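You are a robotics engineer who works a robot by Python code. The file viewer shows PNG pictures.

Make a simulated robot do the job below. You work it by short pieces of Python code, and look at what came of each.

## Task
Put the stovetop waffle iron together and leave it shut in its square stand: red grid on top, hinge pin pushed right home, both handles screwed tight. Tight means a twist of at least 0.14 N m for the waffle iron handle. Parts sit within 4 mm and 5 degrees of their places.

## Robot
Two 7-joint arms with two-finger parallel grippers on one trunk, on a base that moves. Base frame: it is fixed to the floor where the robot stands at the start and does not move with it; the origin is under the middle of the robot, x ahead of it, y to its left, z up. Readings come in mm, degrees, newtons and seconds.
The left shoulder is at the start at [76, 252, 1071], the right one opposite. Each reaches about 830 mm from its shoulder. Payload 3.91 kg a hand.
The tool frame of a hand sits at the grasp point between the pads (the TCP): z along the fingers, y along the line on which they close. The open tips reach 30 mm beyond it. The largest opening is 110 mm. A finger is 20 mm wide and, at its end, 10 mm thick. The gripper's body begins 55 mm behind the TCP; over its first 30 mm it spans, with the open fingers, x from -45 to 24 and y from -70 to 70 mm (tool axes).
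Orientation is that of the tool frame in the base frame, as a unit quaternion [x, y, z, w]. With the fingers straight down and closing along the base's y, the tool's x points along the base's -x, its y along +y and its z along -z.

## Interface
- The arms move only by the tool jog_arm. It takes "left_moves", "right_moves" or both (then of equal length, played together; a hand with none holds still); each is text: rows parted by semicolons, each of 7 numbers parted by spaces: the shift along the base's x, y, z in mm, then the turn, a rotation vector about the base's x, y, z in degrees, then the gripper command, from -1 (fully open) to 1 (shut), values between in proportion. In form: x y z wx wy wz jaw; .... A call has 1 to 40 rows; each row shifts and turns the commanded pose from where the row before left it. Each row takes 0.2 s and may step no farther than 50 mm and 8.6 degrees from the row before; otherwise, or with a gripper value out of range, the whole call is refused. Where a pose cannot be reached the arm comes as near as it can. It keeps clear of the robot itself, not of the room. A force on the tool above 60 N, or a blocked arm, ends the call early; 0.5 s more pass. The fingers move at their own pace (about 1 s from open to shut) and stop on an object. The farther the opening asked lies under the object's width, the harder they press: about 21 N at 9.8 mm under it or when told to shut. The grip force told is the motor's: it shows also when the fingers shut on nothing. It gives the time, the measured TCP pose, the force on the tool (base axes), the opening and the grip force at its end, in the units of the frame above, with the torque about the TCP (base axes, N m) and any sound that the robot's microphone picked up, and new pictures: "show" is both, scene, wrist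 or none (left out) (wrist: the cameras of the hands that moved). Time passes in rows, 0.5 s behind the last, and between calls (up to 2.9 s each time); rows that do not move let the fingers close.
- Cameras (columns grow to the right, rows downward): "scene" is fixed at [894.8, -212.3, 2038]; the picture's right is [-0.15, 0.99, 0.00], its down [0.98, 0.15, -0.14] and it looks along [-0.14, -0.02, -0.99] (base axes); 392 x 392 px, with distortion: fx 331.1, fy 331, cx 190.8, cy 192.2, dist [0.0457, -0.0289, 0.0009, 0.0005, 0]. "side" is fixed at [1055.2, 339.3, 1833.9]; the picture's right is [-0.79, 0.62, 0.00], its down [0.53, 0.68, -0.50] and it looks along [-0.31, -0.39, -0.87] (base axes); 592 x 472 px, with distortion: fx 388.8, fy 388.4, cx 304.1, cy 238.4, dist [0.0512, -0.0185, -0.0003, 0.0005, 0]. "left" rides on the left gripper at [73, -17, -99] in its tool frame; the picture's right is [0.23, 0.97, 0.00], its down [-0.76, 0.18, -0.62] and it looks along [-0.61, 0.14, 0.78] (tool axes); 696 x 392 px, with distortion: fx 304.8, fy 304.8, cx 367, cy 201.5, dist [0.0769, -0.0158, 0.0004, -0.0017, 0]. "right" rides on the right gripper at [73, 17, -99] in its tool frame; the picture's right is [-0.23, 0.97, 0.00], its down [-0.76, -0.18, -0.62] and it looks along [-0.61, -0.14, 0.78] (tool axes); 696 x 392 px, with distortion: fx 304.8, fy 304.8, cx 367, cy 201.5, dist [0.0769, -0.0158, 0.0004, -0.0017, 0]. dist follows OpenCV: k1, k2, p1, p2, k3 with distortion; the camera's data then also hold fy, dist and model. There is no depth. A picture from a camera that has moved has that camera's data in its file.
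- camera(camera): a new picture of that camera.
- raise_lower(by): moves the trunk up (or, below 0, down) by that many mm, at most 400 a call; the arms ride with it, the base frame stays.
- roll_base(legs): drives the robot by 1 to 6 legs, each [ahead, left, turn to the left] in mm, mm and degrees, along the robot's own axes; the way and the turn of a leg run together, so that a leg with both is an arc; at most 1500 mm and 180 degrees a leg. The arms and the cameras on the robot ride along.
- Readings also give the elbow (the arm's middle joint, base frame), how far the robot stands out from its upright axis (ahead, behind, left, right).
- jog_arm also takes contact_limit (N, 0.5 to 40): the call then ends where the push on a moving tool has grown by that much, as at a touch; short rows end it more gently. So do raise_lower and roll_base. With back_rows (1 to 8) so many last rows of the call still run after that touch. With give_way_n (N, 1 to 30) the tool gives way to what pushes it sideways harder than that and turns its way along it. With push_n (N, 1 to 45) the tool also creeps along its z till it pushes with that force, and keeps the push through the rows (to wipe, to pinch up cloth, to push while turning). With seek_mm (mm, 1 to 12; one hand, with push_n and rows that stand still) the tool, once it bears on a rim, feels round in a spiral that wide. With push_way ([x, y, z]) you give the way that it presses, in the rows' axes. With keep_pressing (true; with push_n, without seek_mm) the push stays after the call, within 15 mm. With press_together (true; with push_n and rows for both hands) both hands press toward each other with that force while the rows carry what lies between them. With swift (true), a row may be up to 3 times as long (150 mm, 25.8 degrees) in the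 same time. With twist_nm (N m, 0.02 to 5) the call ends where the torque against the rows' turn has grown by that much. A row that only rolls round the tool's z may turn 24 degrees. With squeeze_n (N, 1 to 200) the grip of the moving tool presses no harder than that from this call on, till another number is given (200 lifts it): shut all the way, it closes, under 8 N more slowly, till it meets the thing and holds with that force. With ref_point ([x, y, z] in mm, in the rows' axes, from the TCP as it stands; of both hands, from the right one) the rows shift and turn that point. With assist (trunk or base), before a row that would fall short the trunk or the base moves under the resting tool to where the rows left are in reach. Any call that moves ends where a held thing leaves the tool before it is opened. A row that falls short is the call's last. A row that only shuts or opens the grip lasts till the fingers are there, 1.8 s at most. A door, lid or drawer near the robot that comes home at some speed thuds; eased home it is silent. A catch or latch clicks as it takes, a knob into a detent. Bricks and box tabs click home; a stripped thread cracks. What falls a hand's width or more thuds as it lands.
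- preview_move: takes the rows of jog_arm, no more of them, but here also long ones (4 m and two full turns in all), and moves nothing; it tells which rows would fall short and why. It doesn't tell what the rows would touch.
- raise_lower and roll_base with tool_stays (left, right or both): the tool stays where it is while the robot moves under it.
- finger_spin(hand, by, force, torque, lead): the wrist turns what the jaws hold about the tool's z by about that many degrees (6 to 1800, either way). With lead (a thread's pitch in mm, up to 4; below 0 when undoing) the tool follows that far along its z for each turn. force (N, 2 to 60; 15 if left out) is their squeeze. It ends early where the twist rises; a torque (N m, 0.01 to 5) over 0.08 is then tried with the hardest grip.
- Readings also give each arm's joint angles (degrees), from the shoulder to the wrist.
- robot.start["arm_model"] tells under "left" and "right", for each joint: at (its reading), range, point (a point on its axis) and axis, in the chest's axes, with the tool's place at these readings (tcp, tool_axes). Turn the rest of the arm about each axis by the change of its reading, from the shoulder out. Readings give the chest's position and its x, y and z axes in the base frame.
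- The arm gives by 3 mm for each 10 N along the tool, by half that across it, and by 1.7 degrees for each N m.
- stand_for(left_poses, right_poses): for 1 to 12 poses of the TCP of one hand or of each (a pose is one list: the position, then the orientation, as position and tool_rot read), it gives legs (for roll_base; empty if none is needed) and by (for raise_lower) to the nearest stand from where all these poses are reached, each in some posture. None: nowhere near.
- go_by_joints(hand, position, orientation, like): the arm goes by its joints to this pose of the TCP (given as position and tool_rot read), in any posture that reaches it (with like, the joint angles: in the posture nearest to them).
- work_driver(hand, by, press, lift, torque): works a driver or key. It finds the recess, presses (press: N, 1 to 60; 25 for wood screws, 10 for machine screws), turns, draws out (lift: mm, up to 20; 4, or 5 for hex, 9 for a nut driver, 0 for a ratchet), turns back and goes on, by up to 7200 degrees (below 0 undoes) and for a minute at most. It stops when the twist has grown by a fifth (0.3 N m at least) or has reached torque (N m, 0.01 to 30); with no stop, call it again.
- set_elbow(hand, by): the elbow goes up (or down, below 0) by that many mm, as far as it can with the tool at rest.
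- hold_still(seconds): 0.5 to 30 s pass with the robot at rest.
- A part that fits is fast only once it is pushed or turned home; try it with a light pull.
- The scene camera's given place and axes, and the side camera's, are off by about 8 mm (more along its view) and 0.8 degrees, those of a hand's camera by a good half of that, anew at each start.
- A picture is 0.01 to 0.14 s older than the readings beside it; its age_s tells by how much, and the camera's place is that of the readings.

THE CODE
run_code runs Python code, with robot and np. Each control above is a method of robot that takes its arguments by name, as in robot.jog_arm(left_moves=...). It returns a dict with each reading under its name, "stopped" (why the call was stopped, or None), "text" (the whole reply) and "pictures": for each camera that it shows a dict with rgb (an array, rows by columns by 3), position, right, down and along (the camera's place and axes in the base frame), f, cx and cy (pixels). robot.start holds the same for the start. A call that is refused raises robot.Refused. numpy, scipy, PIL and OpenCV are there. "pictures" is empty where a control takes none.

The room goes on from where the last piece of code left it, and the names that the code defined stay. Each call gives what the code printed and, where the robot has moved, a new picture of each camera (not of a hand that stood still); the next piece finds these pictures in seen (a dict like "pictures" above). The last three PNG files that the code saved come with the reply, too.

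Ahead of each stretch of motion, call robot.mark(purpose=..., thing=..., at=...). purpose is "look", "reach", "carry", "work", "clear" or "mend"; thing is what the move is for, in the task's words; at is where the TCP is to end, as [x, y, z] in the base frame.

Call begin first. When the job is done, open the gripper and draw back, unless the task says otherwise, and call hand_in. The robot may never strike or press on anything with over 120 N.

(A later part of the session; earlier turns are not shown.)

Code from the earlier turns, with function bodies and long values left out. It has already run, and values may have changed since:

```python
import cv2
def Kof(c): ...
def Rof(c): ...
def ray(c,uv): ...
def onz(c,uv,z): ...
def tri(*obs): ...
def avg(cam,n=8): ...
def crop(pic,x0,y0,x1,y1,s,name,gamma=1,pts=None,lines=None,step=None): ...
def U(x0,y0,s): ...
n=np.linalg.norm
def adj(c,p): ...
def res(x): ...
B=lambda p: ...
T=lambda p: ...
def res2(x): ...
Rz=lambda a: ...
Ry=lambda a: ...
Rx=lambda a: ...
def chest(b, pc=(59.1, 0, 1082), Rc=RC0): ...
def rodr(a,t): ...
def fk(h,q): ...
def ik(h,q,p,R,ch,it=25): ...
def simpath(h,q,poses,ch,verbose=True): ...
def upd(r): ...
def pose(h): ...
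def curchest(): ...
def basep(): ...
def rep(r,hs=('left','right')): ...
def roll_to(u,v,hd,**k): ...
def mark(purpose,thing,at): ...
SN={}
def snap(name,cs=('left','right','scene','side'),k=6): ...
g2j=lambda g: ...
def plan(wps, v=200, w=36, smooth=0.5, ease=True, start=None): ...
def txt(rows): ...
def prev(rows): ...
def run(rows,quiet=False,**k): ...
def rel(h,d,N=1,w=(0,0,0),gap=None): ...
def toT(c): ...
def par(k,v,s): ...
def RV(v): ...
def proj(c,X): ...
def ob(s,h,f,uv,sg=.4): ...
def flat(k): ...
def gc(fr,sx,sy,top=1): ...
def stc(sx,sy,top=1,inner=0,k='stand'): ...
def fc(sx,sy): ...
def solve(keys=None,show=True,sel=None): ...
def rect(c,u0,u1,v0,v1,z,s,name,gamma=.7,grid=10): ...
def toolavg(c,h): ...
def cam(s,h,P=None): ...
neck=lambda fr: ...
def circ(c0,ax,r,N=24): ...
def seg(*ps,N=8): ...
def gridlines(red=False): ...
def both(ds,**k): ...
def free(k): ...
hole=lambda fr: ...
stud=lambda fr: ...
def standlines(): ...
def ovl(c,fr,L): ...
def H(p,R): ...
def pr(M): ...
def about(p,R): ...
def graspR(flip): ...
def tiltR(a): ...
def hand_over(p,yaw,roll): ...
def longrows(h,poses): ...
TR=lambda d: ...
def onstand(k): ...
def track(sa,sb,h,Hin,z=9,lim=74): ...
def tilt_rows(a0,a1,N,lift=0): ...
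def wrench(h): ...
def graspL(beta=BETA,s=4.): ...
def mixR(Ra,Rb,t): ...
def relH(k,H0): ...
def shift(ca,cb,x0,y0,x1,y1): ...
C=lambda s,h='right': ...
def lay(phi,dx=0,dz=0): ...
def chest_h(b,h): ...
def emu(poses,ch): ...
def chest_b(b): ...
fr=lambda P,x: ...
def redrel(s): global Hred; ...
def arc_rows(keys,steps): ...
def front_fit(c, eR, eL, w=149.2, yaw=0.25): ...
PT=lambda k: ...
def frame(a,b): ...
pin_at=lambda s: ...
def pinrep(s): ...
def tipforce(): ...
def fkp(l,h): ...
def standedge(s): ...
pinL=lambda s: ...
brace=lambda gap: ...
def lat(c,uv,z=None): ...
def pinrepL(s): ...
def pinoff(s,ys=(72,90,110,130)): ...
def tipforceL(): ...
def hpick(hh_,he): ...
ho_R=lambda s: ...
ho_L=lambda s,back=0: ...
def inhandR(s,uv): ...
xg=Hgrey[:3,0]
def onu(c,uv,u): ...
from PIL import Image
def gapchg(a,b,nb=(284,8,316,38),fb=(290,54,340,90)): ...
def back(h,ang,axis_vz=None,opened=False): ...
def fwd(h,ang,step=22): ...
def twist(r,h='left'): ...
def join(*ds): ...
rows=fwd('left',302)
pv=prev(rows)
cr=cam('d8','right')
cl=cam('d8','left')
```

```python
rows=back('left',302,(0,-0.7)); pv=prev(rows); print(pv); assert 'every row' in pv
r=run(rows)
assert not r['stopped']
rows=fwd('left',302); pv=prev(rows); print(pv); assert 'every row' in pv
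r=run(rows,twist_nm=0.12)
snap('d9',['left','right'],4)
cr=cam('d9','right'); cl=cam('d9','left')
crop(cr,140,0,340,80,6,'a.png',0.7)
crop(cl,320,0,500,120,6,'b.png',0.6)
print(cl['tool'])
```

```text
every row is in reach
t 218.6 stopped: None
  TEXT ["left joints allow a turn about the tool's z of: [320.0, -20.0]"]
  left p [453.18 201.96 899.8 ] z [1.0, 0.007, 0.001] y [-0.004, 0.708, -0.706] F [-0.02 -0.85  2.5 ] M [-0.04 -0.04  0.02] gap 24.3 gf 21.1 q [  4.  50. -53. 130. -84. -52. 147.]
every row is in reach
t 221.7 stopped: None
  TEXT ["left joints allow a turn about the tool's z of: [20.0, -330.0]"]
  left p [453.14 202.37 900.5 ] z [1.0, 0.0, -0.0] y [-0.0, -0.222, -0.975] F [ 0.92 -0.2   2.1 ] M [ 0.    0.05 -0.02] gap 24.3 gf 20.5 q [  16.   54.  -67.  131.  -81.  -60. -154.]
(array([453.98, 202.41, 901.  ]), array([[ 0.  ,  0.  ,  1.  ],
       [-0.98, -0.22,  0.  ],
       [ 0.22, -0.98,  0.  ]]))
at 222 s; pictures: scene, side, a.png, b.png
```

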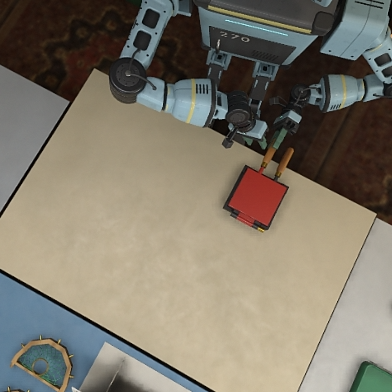

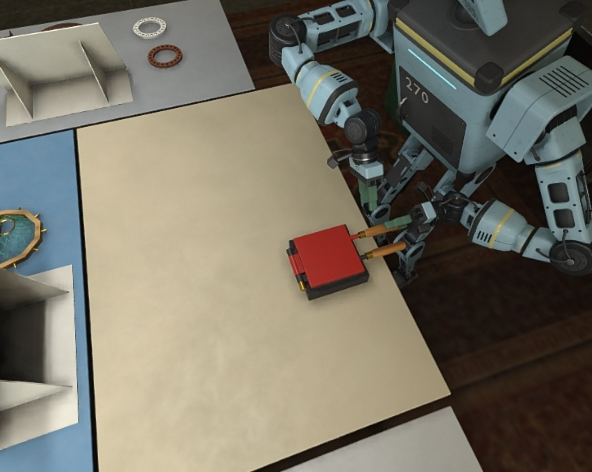

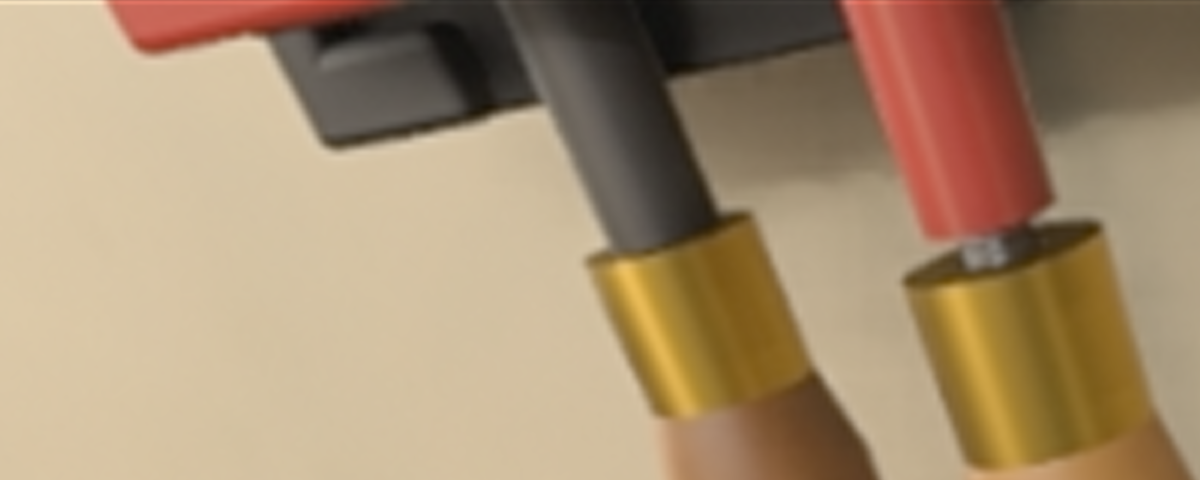

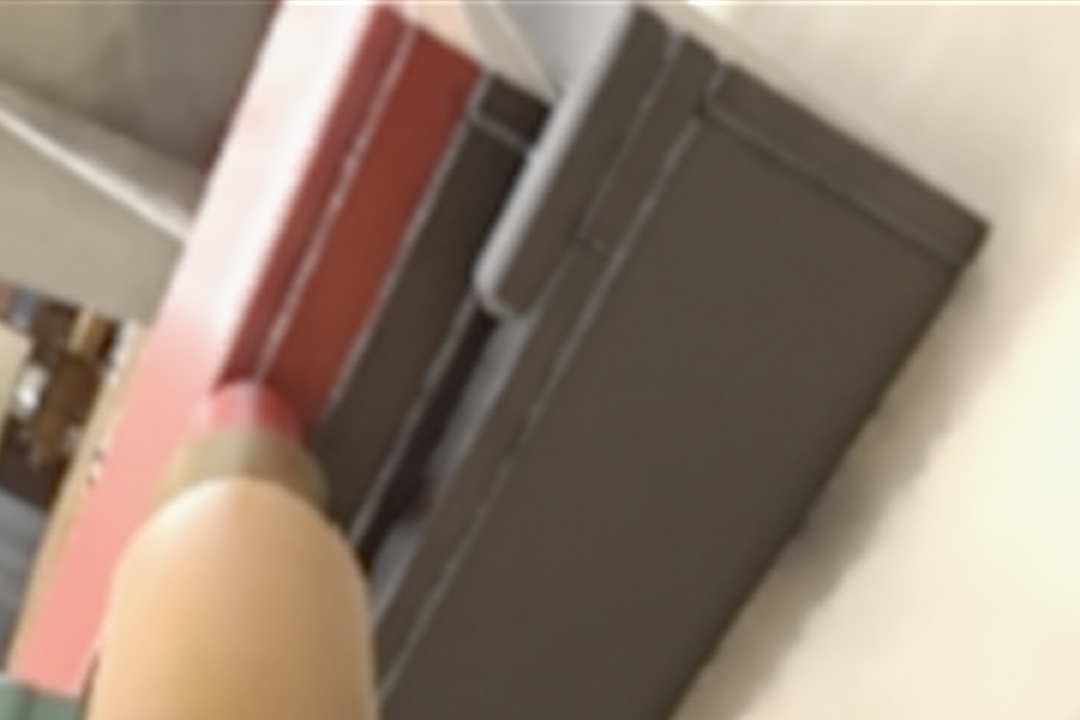

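```python
def fwdl(h,ang,step=22,lead=1.25):
    p,R=pose(h); zt=R[:,2]; zt=(zt+xg)/n(zt+xg)
    return {h:rel(h,zt*lead*ang/360,int(np.ceil(ang/step-1e-6)),w=zt*ang)}
for i in range(2):
    rows=back('left',302,(1.2,0.6) if i==0 else None); pv=prev(rows); assert 'every row' in pv, pv
    r=run(rows)
    if r['stopped']: break
    try: r=run(fwdl('left',302,lead=1.1),twist_nm=0.12)
    except robot.Refused as e:
        print('refused',e); r=run(fwd('left',302),push_n=1,twist_nm=0.12)
    if r['stopped']: break
snap('d10',['left','right'],4)
cr=cam('d10','right'); cl=cam('d10','left')
crop(cr,140,0,340,80,6,'a.png',0.7)
crop(cr,254,0,374,125,8,'b.png')
print(cl['tool'])
```

```text
t 225.9 stopped: None
  TEXT ["left joints allow a turn about the tool's z of: [320.0, -20.0]"]
  left p [452.85 204.07 902.4 ] z [1.0, 0.005, 0.004] y [-0.001, 0.706, -0.708] F [ 0.33 -0.94  2.  ] M [-0.02 -0.09  0.  ] gap 24.3 gf 20.6 q [  4.  50. -53. 131. -83. -52. 147.]
t 229.2 stopped: None
  TEXT ["left joints allow a turn about the tool's z of: [20.0, -320.0]"]
  left p [453.93 205.51 900.3 ] z [1.0, -0.001, 0.002] y [0.002, -0.223, -0.975] F [ 0.3  -0.85  1.1 ] M [ 0.04  0.06 -0.04] gap 24.3 gf 21.2 q [  15.   54.  -67.  130.  -81.  -60. -153.]
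t 233.3 stopped: None
  TEXT ["left joints allow a turn about the tool's z of: [320.0, -20.0]"]
  left p [453.94 205.2  900.4 ] z [1.0, 0.006, 0.008] y [0.002, 0.708, -0.706] F [ 0.67 -0.4   1.3 ] M [-0.04 -0.04 -0.03] gap 24.3 gf 20.9 q [  3.  50. -53. 130. -84. -51. 148.]
t 236.7 stopped: None
  TEXT ["left joints allow a turn about the tool's z of: [20.0, -320.0]"]
  left p [454.43 206.22 902.2 ] z [1.0, 0.001, 0.004] y [0.004, -0.223, -0.975] F [0.3  0.64 0.8 ] M [-0.05  0.01 -0.01] gap 24.3 gf 20.5 q [  15.   54.  -67.  130.  -81.  -60. -153.]
(array([456.17, 205.56, 901.29]), array([[ 0.  ,  0.  ,  1.  ],
       [-0.97, -0.22,  0.  ],
       [ 0.22, -0.97,  0.  ]]))
at 237 s; pictures: scene, left, side, a.png, b.png
```

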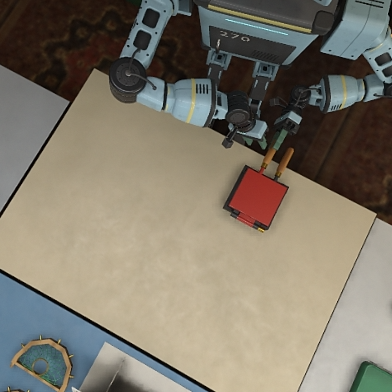

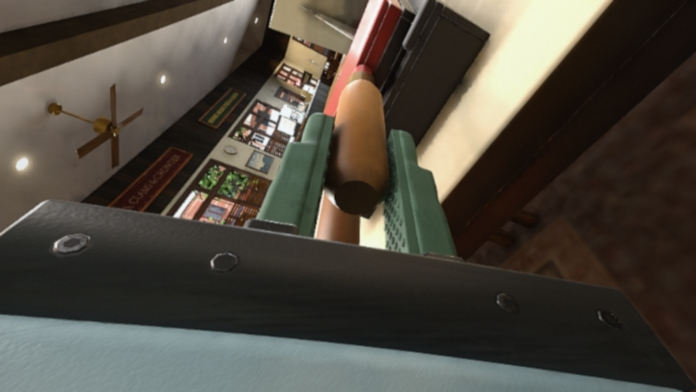

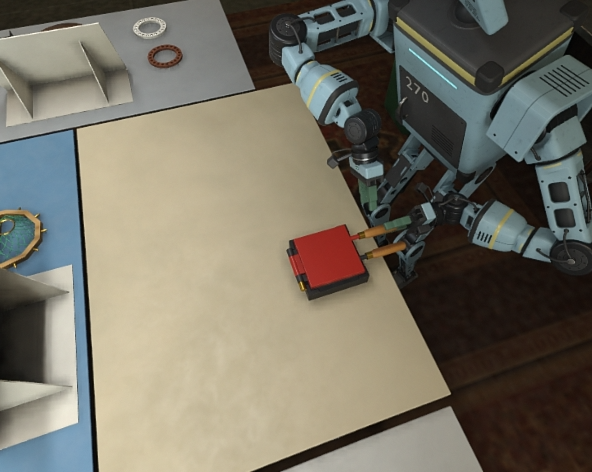

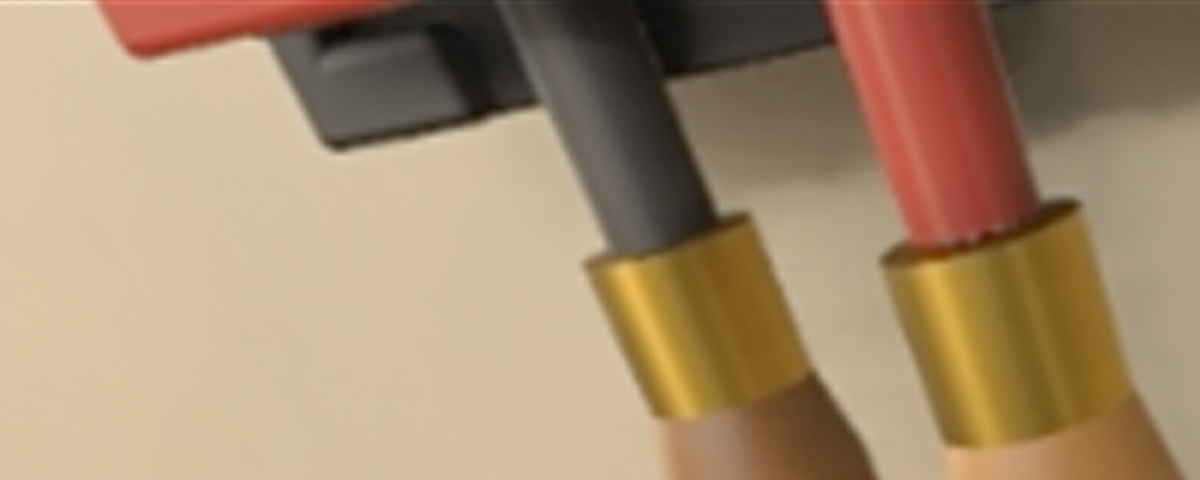

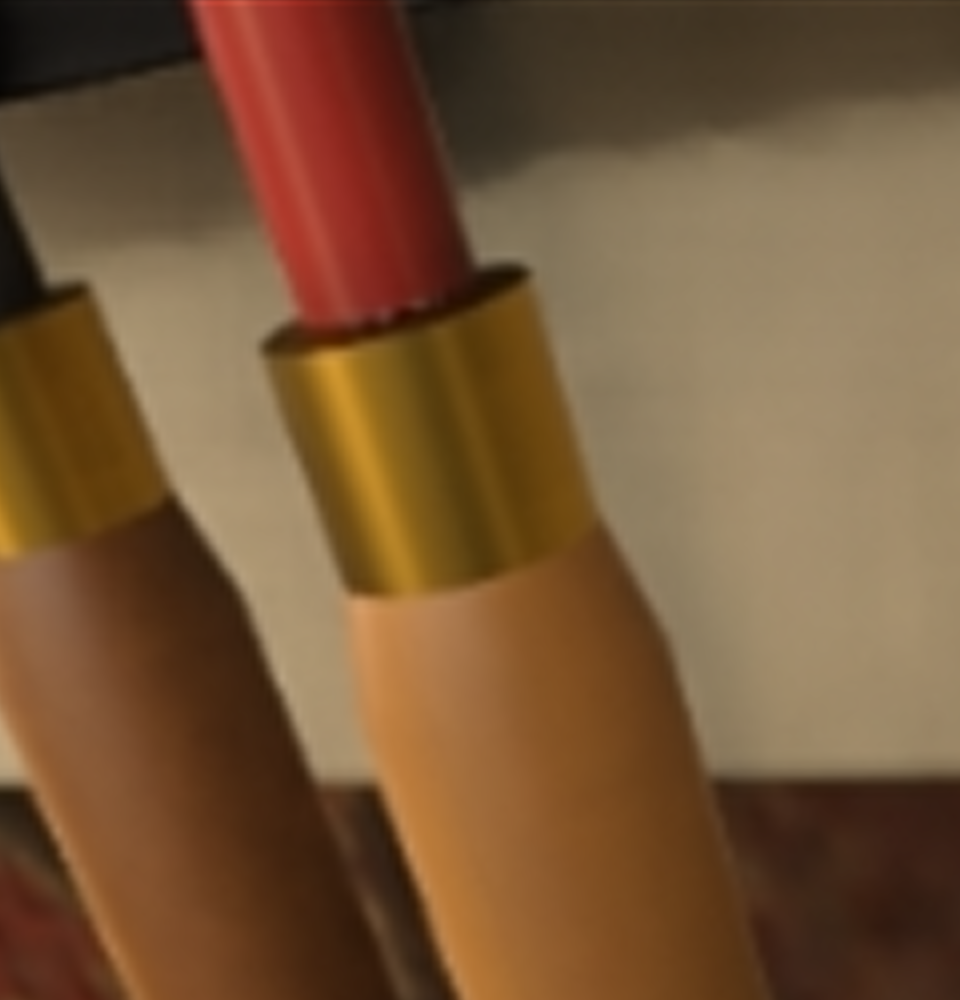

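```python
rows=back('left',302); pv=prev(rows); assert 'every row' in pv, pv
r=run(rows); assert not r['stopped']
p,R=pose('left'); zt=R[:,2]; zt=(zt+xg)/n(zt+xg)
L=rel('left',[0.6,-1.5,0],8,w=zt*168)+rel('left',[0,0,0],2,w=zt*20)+rel('left',[0,0,0],28,w=zt*112)
r=run({'left':L},twist_nm=0.15)
print('twist',twist(r))
snap('d11',['left','right'],4)
cr=cam('d11','right'); cl=cam('d11','left')
crop(cr,140,0,340,80,6,'a.png',0.7)
crop(cl,300,60,420,230,6,'b.png',0.7)
print(cl['tool'])
```

```text
t 240.8 stopped: None
  TEXT ["left joints allow a turn about the tool's z of: [320.0, -20.0]"]
  left p [456.59 205.82 900.6 ] z [1.0, 0.005, 0.006] y [0.001, 0.712, -0.702] F [-0.09 -0.35 -1.3 ] M [-0.03  0.01  0.02] gap 24.3 gf 20.9 q [  3.  50. -52. 130. -84. -51. 147.]
t 246.1 stopped: stopped in row 20 (left hand): the torque grew by the amount asked; the commanded pose is now the measured one
  TEXT ["left joints allow a turn about the tool's z of: [100.0, -250.0]", 'stopped in row 20 (left hand): the torque grew by the amount asked; the commanded pose is now the measured one']
  left p [457.41 204.09 901.1 ] z [1.0, 0.005, 0.005] y [0.005, -1.0, 0.019] F [-0.09 -0.35 -0.3 ] M [0.17 0.04 0.02] gap 24.3 gf 20.9 q [ 12.  53. -62. 130. -82. -58. -76.]
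twist 0.16707361848676555
(array([456.82, 203.99, 901.14]), array([[-0.  ,  0.  ,  1.  ],
       [ 0.02, -1.  ,  0.  ],
       [ 1.  ,  0.02,  0.  ]]))
at 246 s; pictures: scene, left, side, a.png, b.png
```

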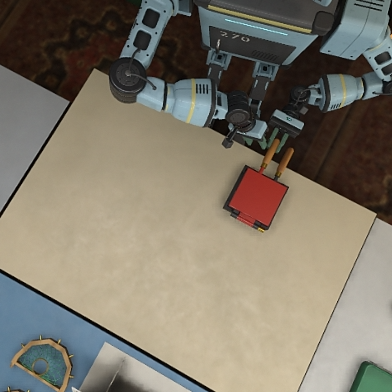

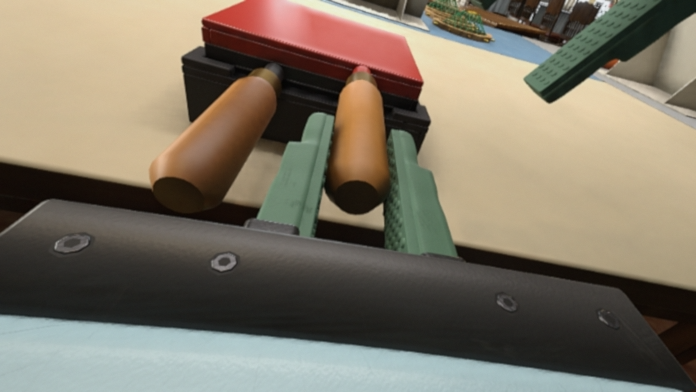

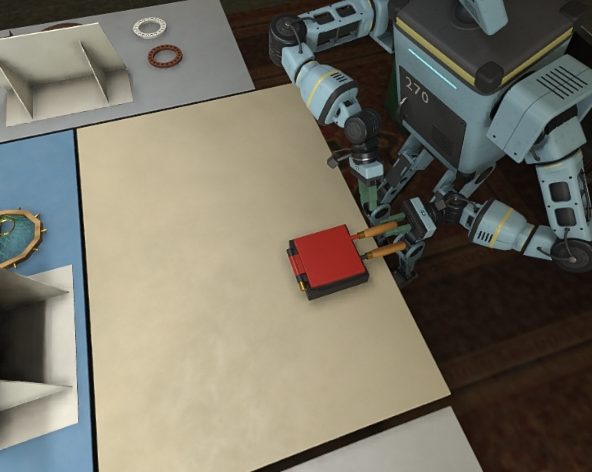

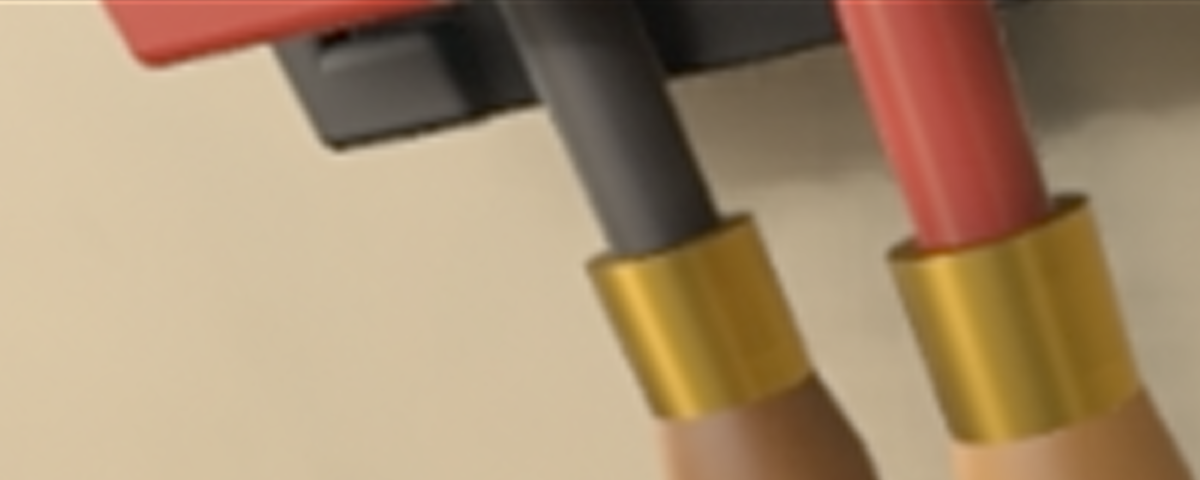

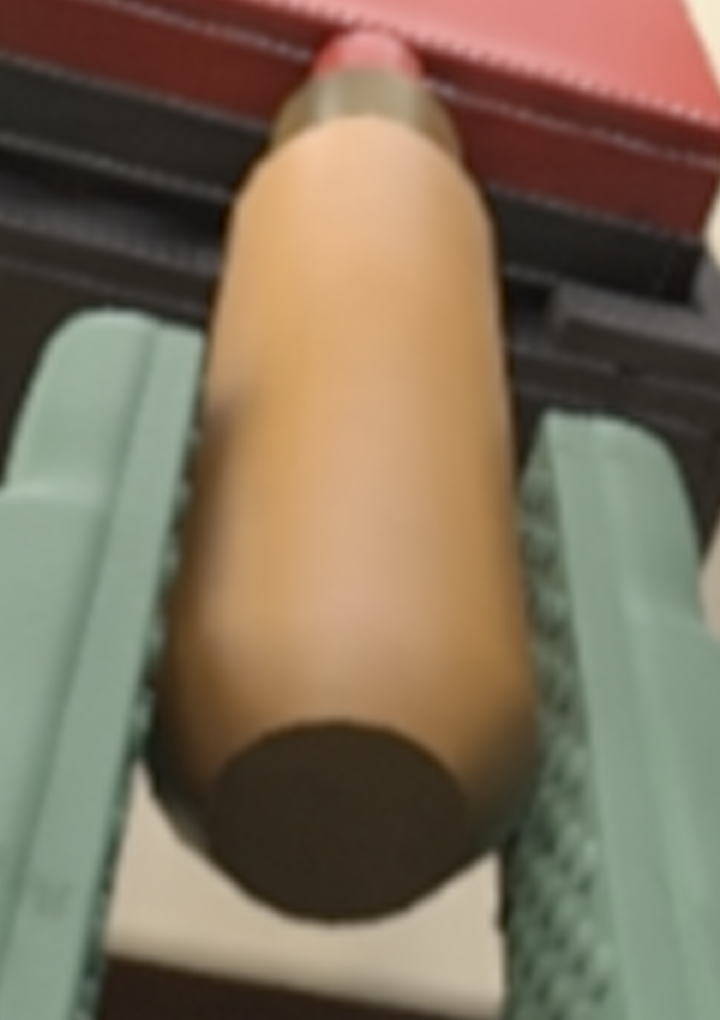

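```python
r=run(fwd('left',14,2))
print('twist',twist(r))
r=upd(robot.hold_still(seconds=0.5)); print('twist',twist(r))
snap('d12',['left','right'],4)
cr=cam('d12','right'); cl=cam('d12','left')
crop(cr,140,0,340,80,6,'a.png',0.7)
crop(cl,300,60,420,230,6,'b.png',0.7)
crop(cl,150,0,450,170,4,'c.png',0.7)
```

```text
t 247.7 stopped: None
  TEXT ["left joints allow a turn about the tool's z of: [80.0, -260.0]"]
  left p [457.47 204.22 901.3 ] z [1.0, 0.001, 0.004] y [0.002, -0.979, -0.205] F [ 0.59  0.42 -0.8 ] M [-0.29 -0.03  0.02] gap 24.3 gf 20.8 q [ 12.  53. -63. 130. -81. -58. -89.]
twist -0.28741243986224774
twist -0.21519698847440447
at 248 s; pictures: scene, left, side, a.png, b.png, c.png
```

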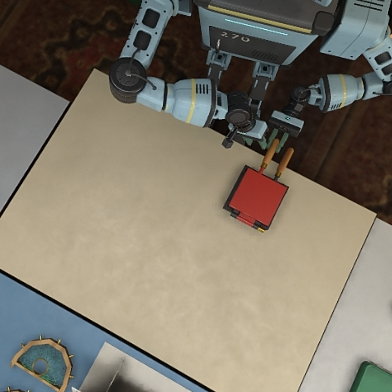

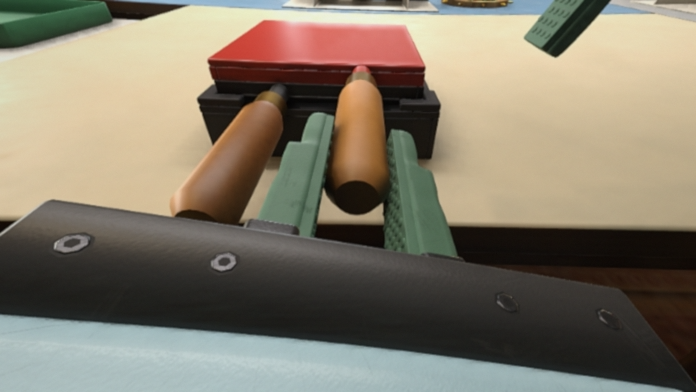

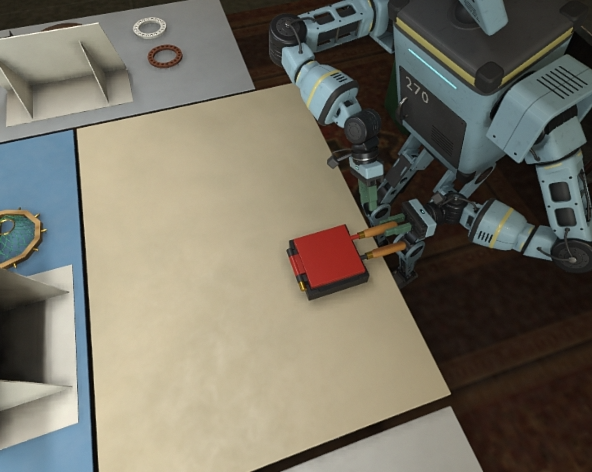

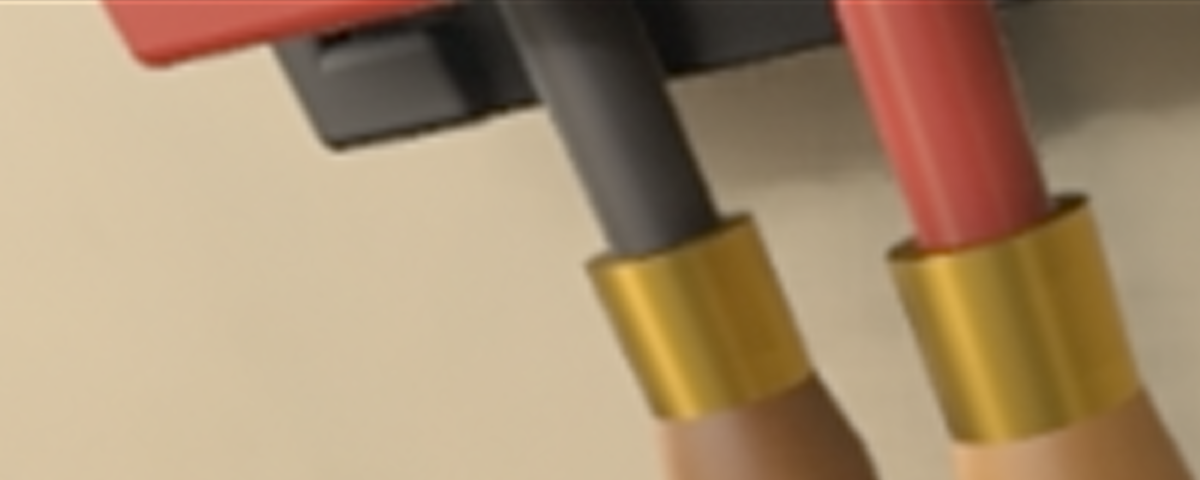

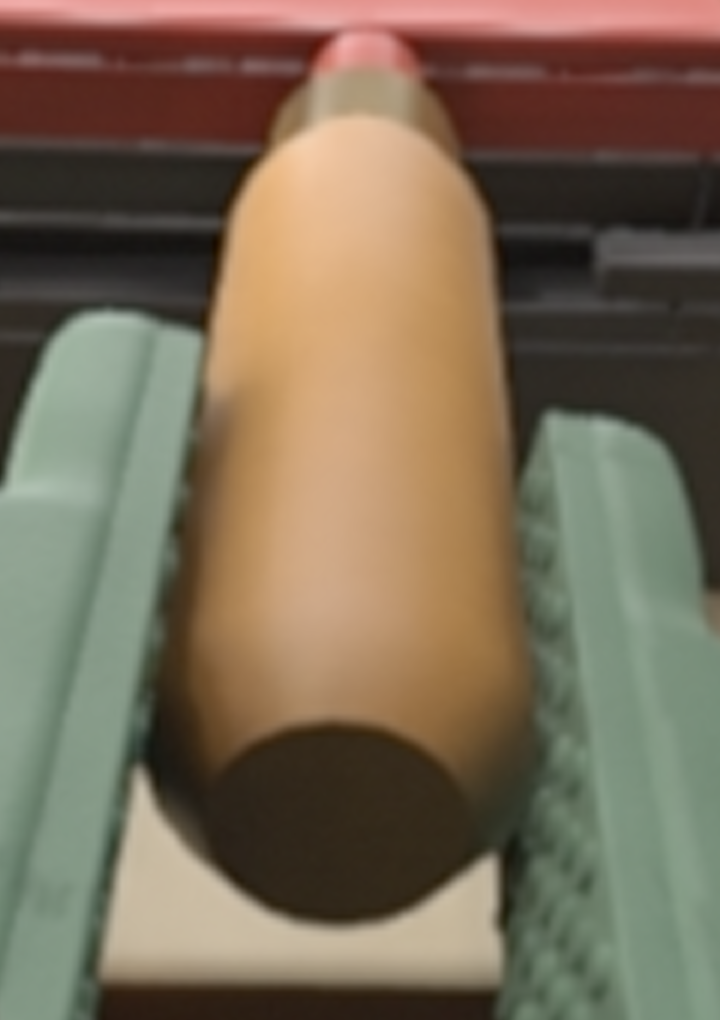

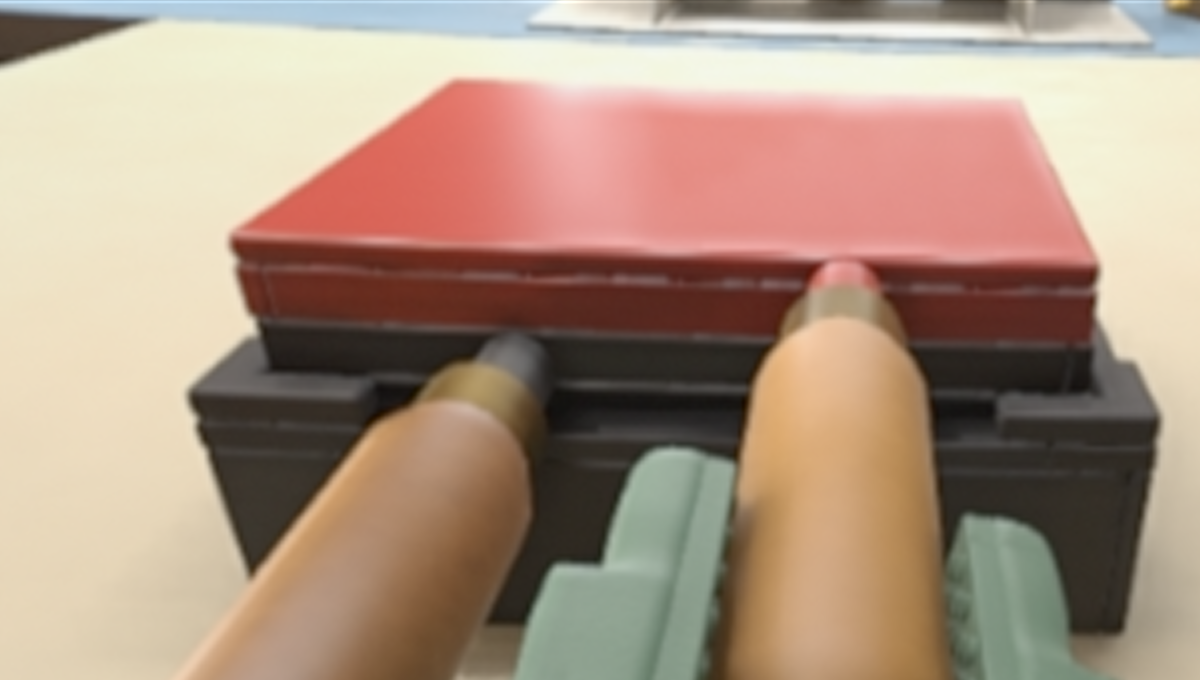

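```python
pl,Rl=pose('left')
mark('clear','second waffle iron handle',np.array([388,pl[1],pl[2]]))
r=run({'left':rel('left',[0,0,0],1,gap=42)})
assert r['left_finger_gap']>36
rows=plan({'left':[(np.array([388,pl[1],pl[2]]),Rl,44)]},v=110)
pv=prev(rows); print(pv); assert 'every row' in pv
r=run(rows)
snap('e0',['left','right','scene','side'],16)
print([(k,list(v.keys())) for k,v in SN.items() if 'side' in v])
pinh=np.array([753,305,894.])
cs=cam('e0','side'); print(proj(cs,pinh), proj(cam('e0','scene'),pinh))
crop(cs,275,215,425,315,8,'a.png',0.7)
crop(cam('e0','left'),200,0,500,170,4,'c.png',0.7)
```

```text
t 248.7 stopped: None
  TEXT ["left joints allow a turn about the tool's z of: [80.0, -260.0]"]
  left p [457.47 204.22 901.2 ] z [1.0, 0.002, 0.007] y [0.004, -0.977, -0.212] F [0.06 0.13 0.9 ] M [-0.01  0.01  0.01] gap 42.3 gf 0.0 q [ 12.  53. -63. 130. -82. -58. -89.]
every row is in reach
t 250.4 stopped: None
  TEXT ["left joints allow a turn about the tool's z of: [80.0, -250.0]"]
  left p [387.12 203.07 901.2 ] z [1.0, 0.009, 0.001] y [0.009, -0.979, -0.206] F [ 0.07  1.3  -0.4 ] M [ 0.04  0.   -0.03] gap 42.3 gf 0.1 q [  3.  58. -66. 133. -93. -64. -85.]
[('s1', ['left', 'right', 'scene', 'side']), ('s2', ['left', 'right', 'scene', 'side']), ('s0', ['scene', 'side', 'right', 'left']), ('s6', ['left', 'right', 'scene', 'side']), ('s7', ['left', 'right', 'scene', 'side']), ('s8', ['left', 'right', 'scene', 'side']), ('s9', ['left', 'right', 'scene', 'side']), ('s16', ['left', 'right', 'scene', 'side']), ('x30', ['scene', 'side']), ('s32', ['right', 'side', 'scene', 'left']), ('s36', ['left', 'right', 'scene', 'side']), ('s40', ['left', 'right', 'scene', 'side']), ('s43', ['left', 'right', 'scene', 'side']), ('s52', ['left', 'right', 'scene', 'side']), ('c10',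 ['left', 'right', 'scene', 'side']), ('e0', ['left', 'right', 'scene', 'side'])]
[[303.37 289.04]] [[262.64 230.04]]
at 250 s; pictures: scene, left, side, a.png, c.png
```

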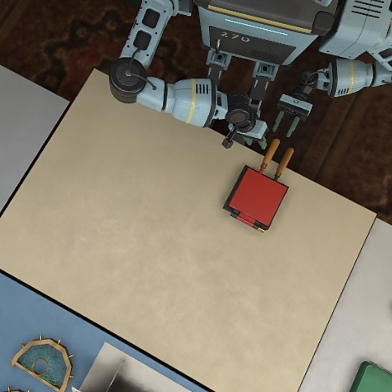

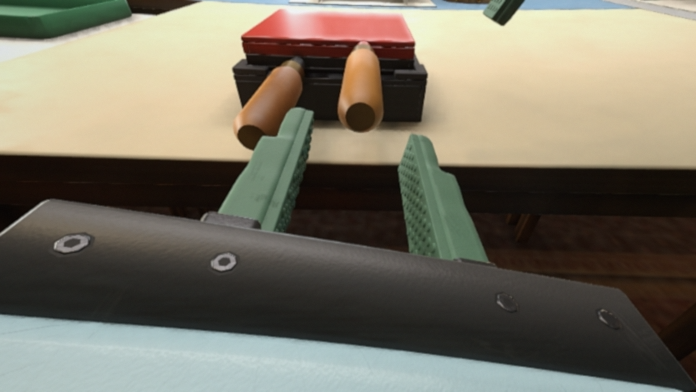

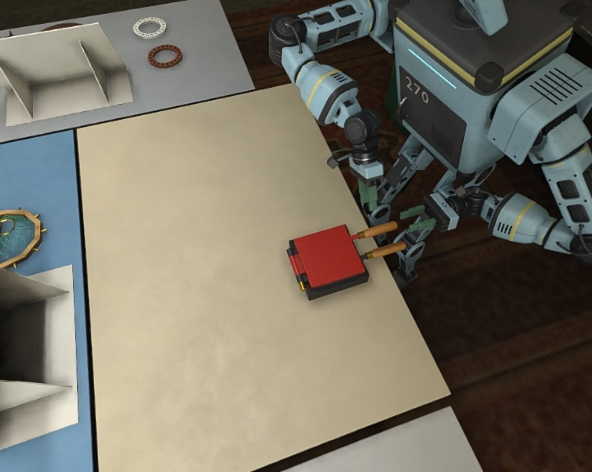

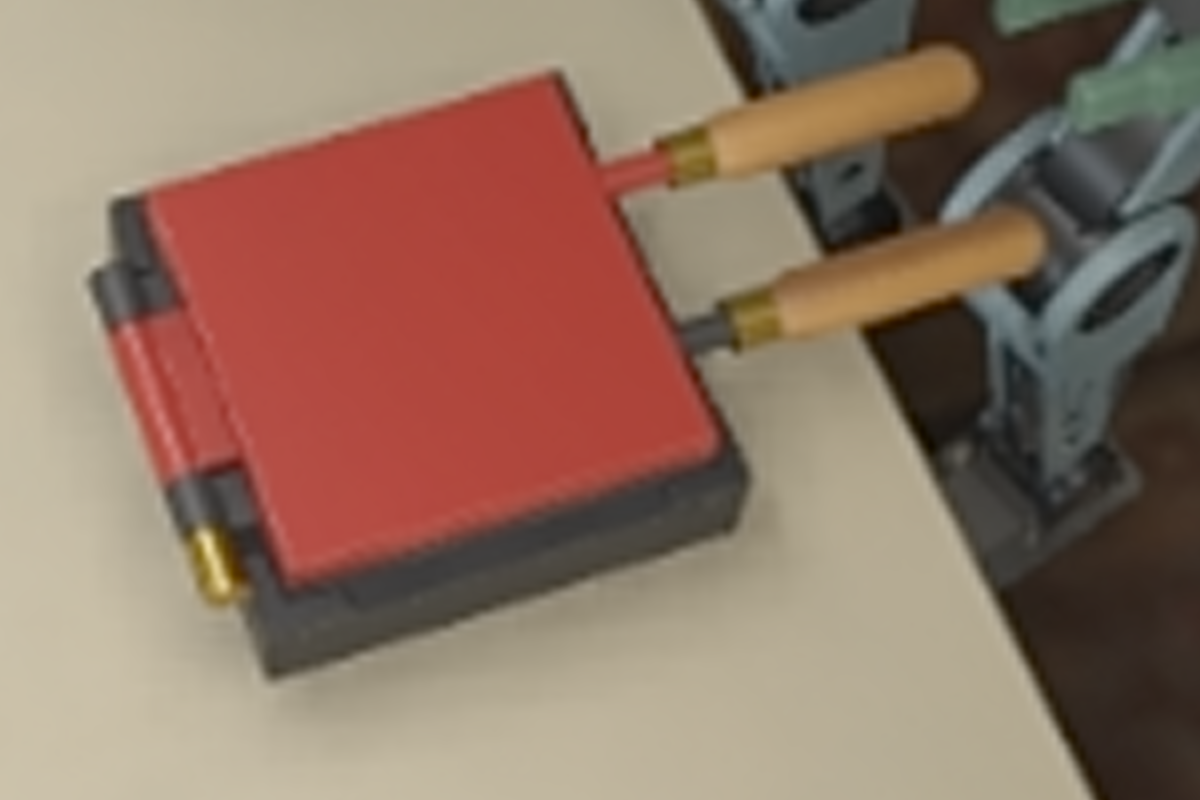

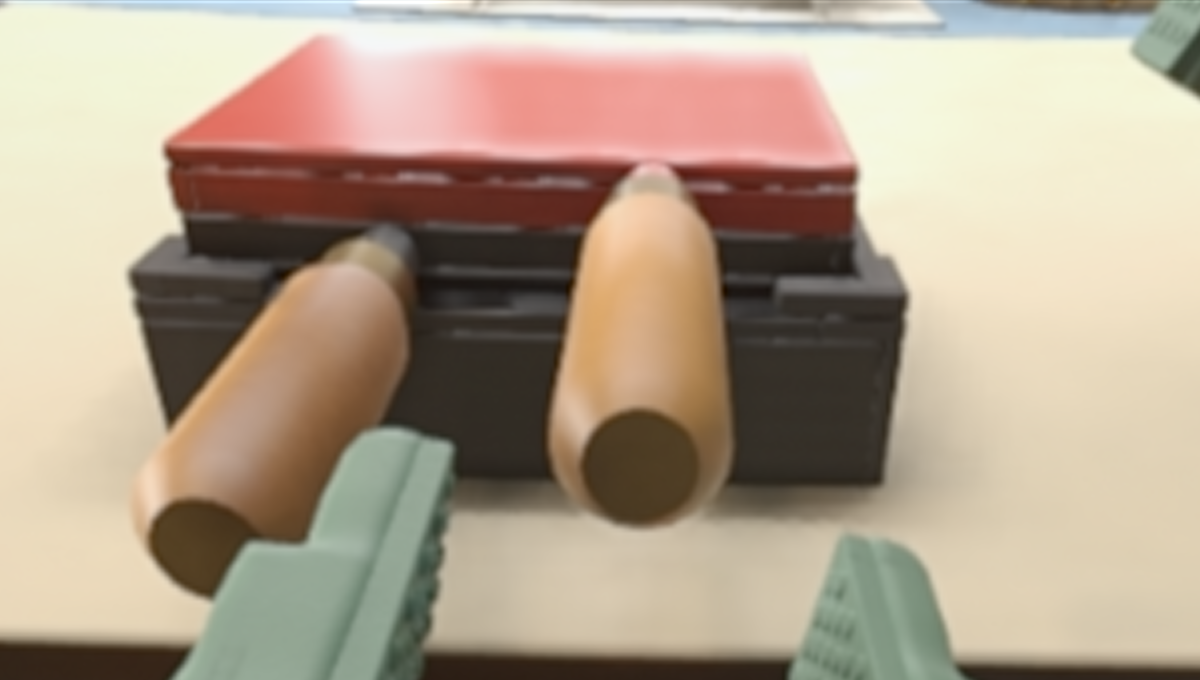

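```python
print([k for k in SN.keys()][-45:])
ims=[]
for k in ['s43','s52','c10','e0']:
    row_=[]
    for c,b in [('side',(280,240,320,305)),('scene',(228,200,268,240))]:
        im=np.clip(np.asarray(cam(k,c)['rgb'],float),0,255)[b[1]:b[3],b[0]:b[2]]
        im=(255*(im/255)**0.7).astype(np.uint8)
        row_.append(cv2.resize(im,None,fx=9,fy=9,interpolation=cv2.INTER_CUBIC))
    ims.append(np.vstack(row_))
Image.fromarray(np.hstack(ims)).save('a.png')
for k in ['s52','c10']:
    for c,bs in [('side',dict(pin=(296,278,308,294),knR=(283,244,295,258),stand=(302,292,320,304))),('scene',dict(pin=(253,224,267,235),knR=(226,208,240,220)))]:
        for nm,b in bs.items():
            try: print(k,c,nm,shift(cam(k,c),cam('e0',c),*b))
            except Exception as e: print(k,c,nm,'-')
```

```text
['s39', 's40', 's41', 's42', 's43', 's44', 's45', 's46', 's47', 's48', 's49', 's50_12', 's50_5', 's50_7', 's51', 's52', 's53', 's54', 's55', 's56', 'c0', 'c1', 'c2', 'c3', 'c4', 'c5', 'c6', 'c7', 'c8', 'c9', 'c10', 'd0', 'd1', 'd2', 'd3', 'd4', 'd5', 'd6', 'd7', 'd8', 'd9', 'd10', 'd11', 'd12', 'e0']
s52 side pin [-0.05  0.01]
s52 side knR [ 0.33 -0.08]
s52 side stand [-0.01  0.02]
s52 scene pin [-0.03 -0.  ]
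s52 scene knR [ 0.2  -0.02]
c10 side pin [ 0.11 -0.01]
c10 side knR [0.19 0.17]
c10 side stand [-0.02 -0.01]
c10 scene pin [0.37 0.03]
c10 scene knR [0.12 0.03]
at 250 s; pictures: a.png
```

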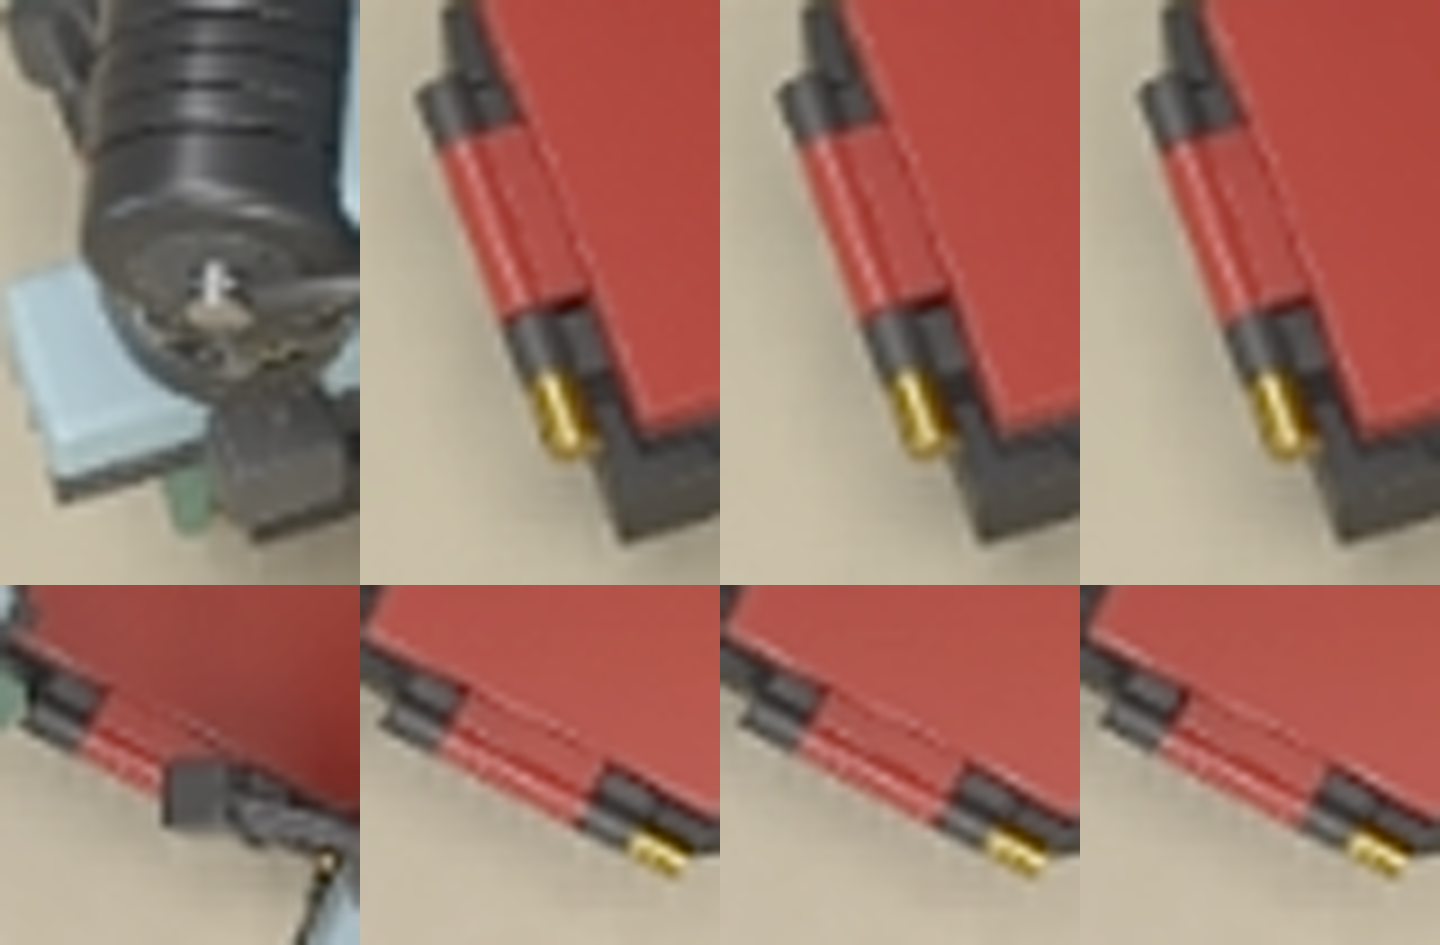

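```python
ims=[]
for k in ['s47','s48','s49','s50_12','s50_5','s50_7','s51','s52']:
    if 'left' in SN[k]:
        c=cam(k,'left'); print(k,np.round(c['tool'][0],1),proj(c,pinh))
        im=np.clip(np.asarray(c['rgb'],float),0,255); im=(255*(im/255)**0.7).astype(np.uint8).copy()
        cv2.putText(im,k,(10,30),0,1,(0,255,0),2); ims.append(im)
while len(ims)%4: ims.append(ims[-1]*0)
Image.fromarray(np.vstack([np.hstack(ims[i:i+2]) for i in range(0,4,2)])).save('a.png')
if len(ims)>4: Image.fromarray(np.vstack([np.hstack(ims[i:i+2]) for i in range(4,8,2)])).save('b.png')
```

```text
s47 [753.8 294.2 917.8] [[354.95 166.72]]
s48 [753.9 296.7 918. ] [[356.2  163.07]]
s49 [753.5 324.4 919.5] [[369.65 104.74]]
s50_12 [752.4 316.8 918.3] [[363.12 121.87]]
s50_5 [753.2 316.4 918.2] [[364.8  122.83]]
s50_7 [752.  316.  918.5] [[362.31 122.26]]
s51 [754.  321.1 917.5] [[368.78 114.55]]
s52 [385.8 263.8 886.8] [[375.    49.91]]
at 250 s; pictures: a.png, b.png
```

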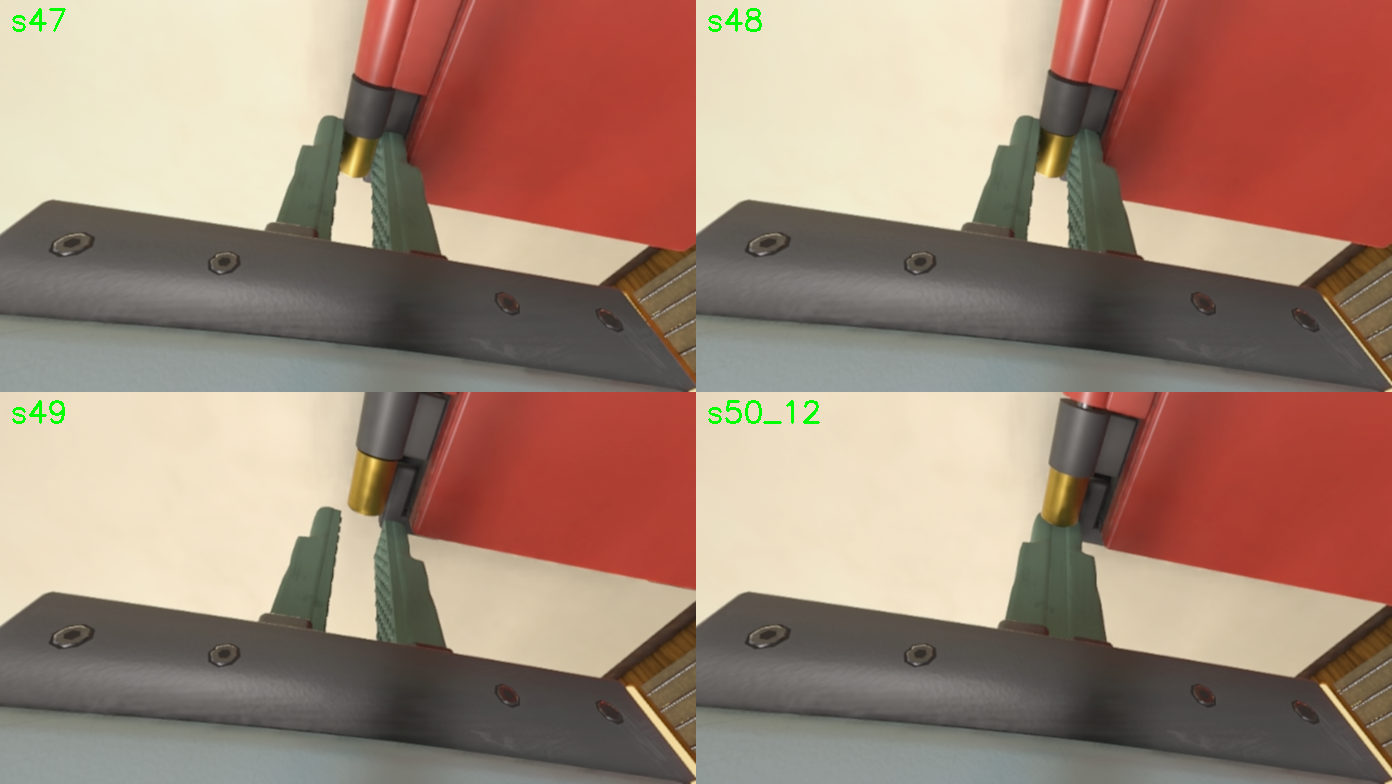

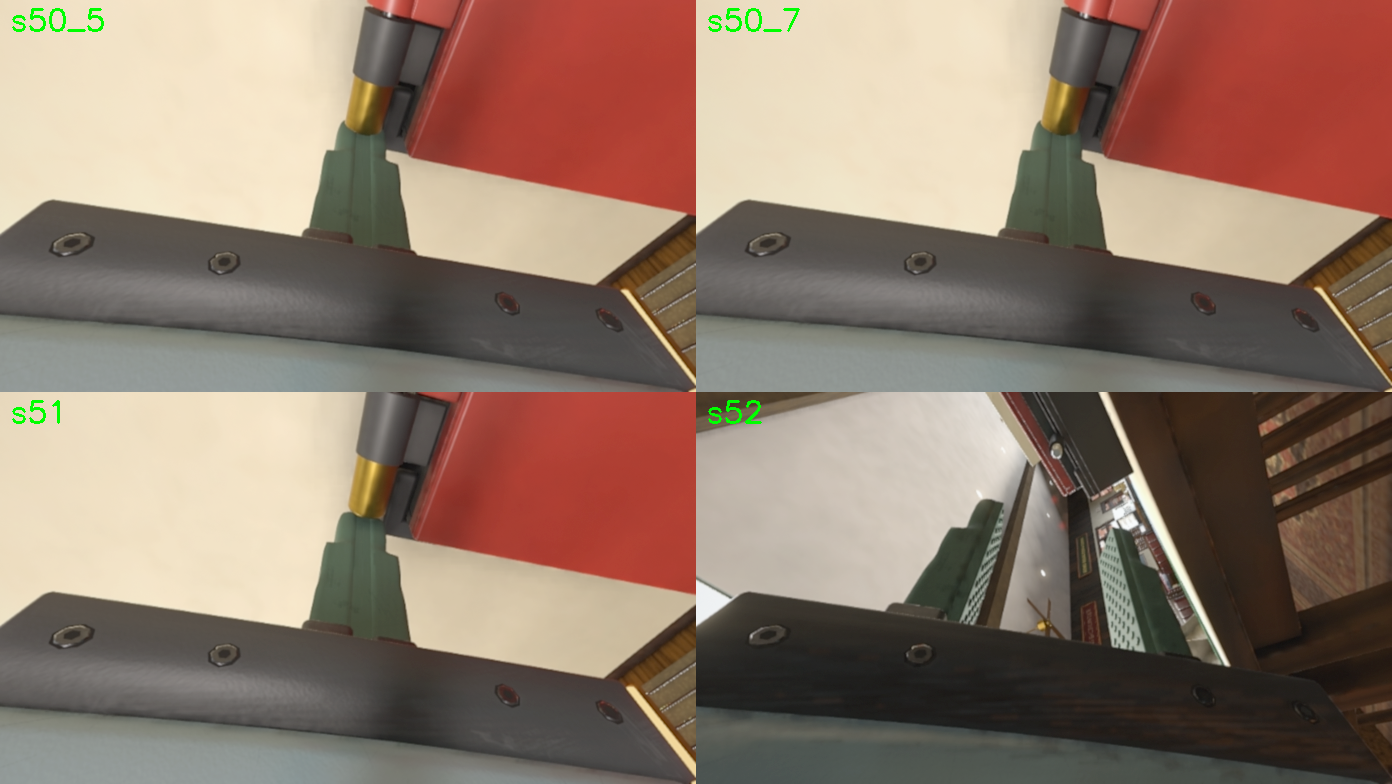

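```python
mark('clear','waffle iron',pose('left')[0]+[-100,0,0])
r=upd(robot.roll_base(legs=[[-100,0,0]])); rep(r)
snap('e1',['left','right','scene','side'],10)
cs=cam('e1','side')
crop(cs,275,200,475,320,6,'a.png',0.7)
crop(cam('e1','left'),220,0,460,130,5,'b.png',0.7)
a=np.asarray(cam('s0','scene')['rgb']); b=np.asarray(cam('e1','scene')['rgb'])
Image.fromarray(np.clip(np.hstack([a,b]),0,255).astype(np.uint8)).resize((1568,784)).save('c.png')
print(shift(cam('e0','side'),cs,285,225,375,305))
```

```text
t 252.1 stopped: None
  left p [291.14 181.71 900.4 ] z [1.0, 0.009, 0.002] y [0.009, -0.979, -0.203] F [-0.92  0.2   1.  ] M [ 0.    0.   -0.01] gap 42.3 gf 0.0 q [  3.  58. -66. 133. -93. -64. -84.]
  right p [415.39 111.24 972.9 ] z [-0.004, 0.498, -0.867] y [0.009, -0.867, -0.498] F [ 0.64 -0.3  -0.1 ] M [ 0.02  0.01 -0.01] gap 43.4 gf 0.0 q [ 109.   12. -103.  114. -110.   52.  122.]
[0.01 0.  ]
at 252 s; pictures: scene, right, left, side, a.png, b.png, c.png
```

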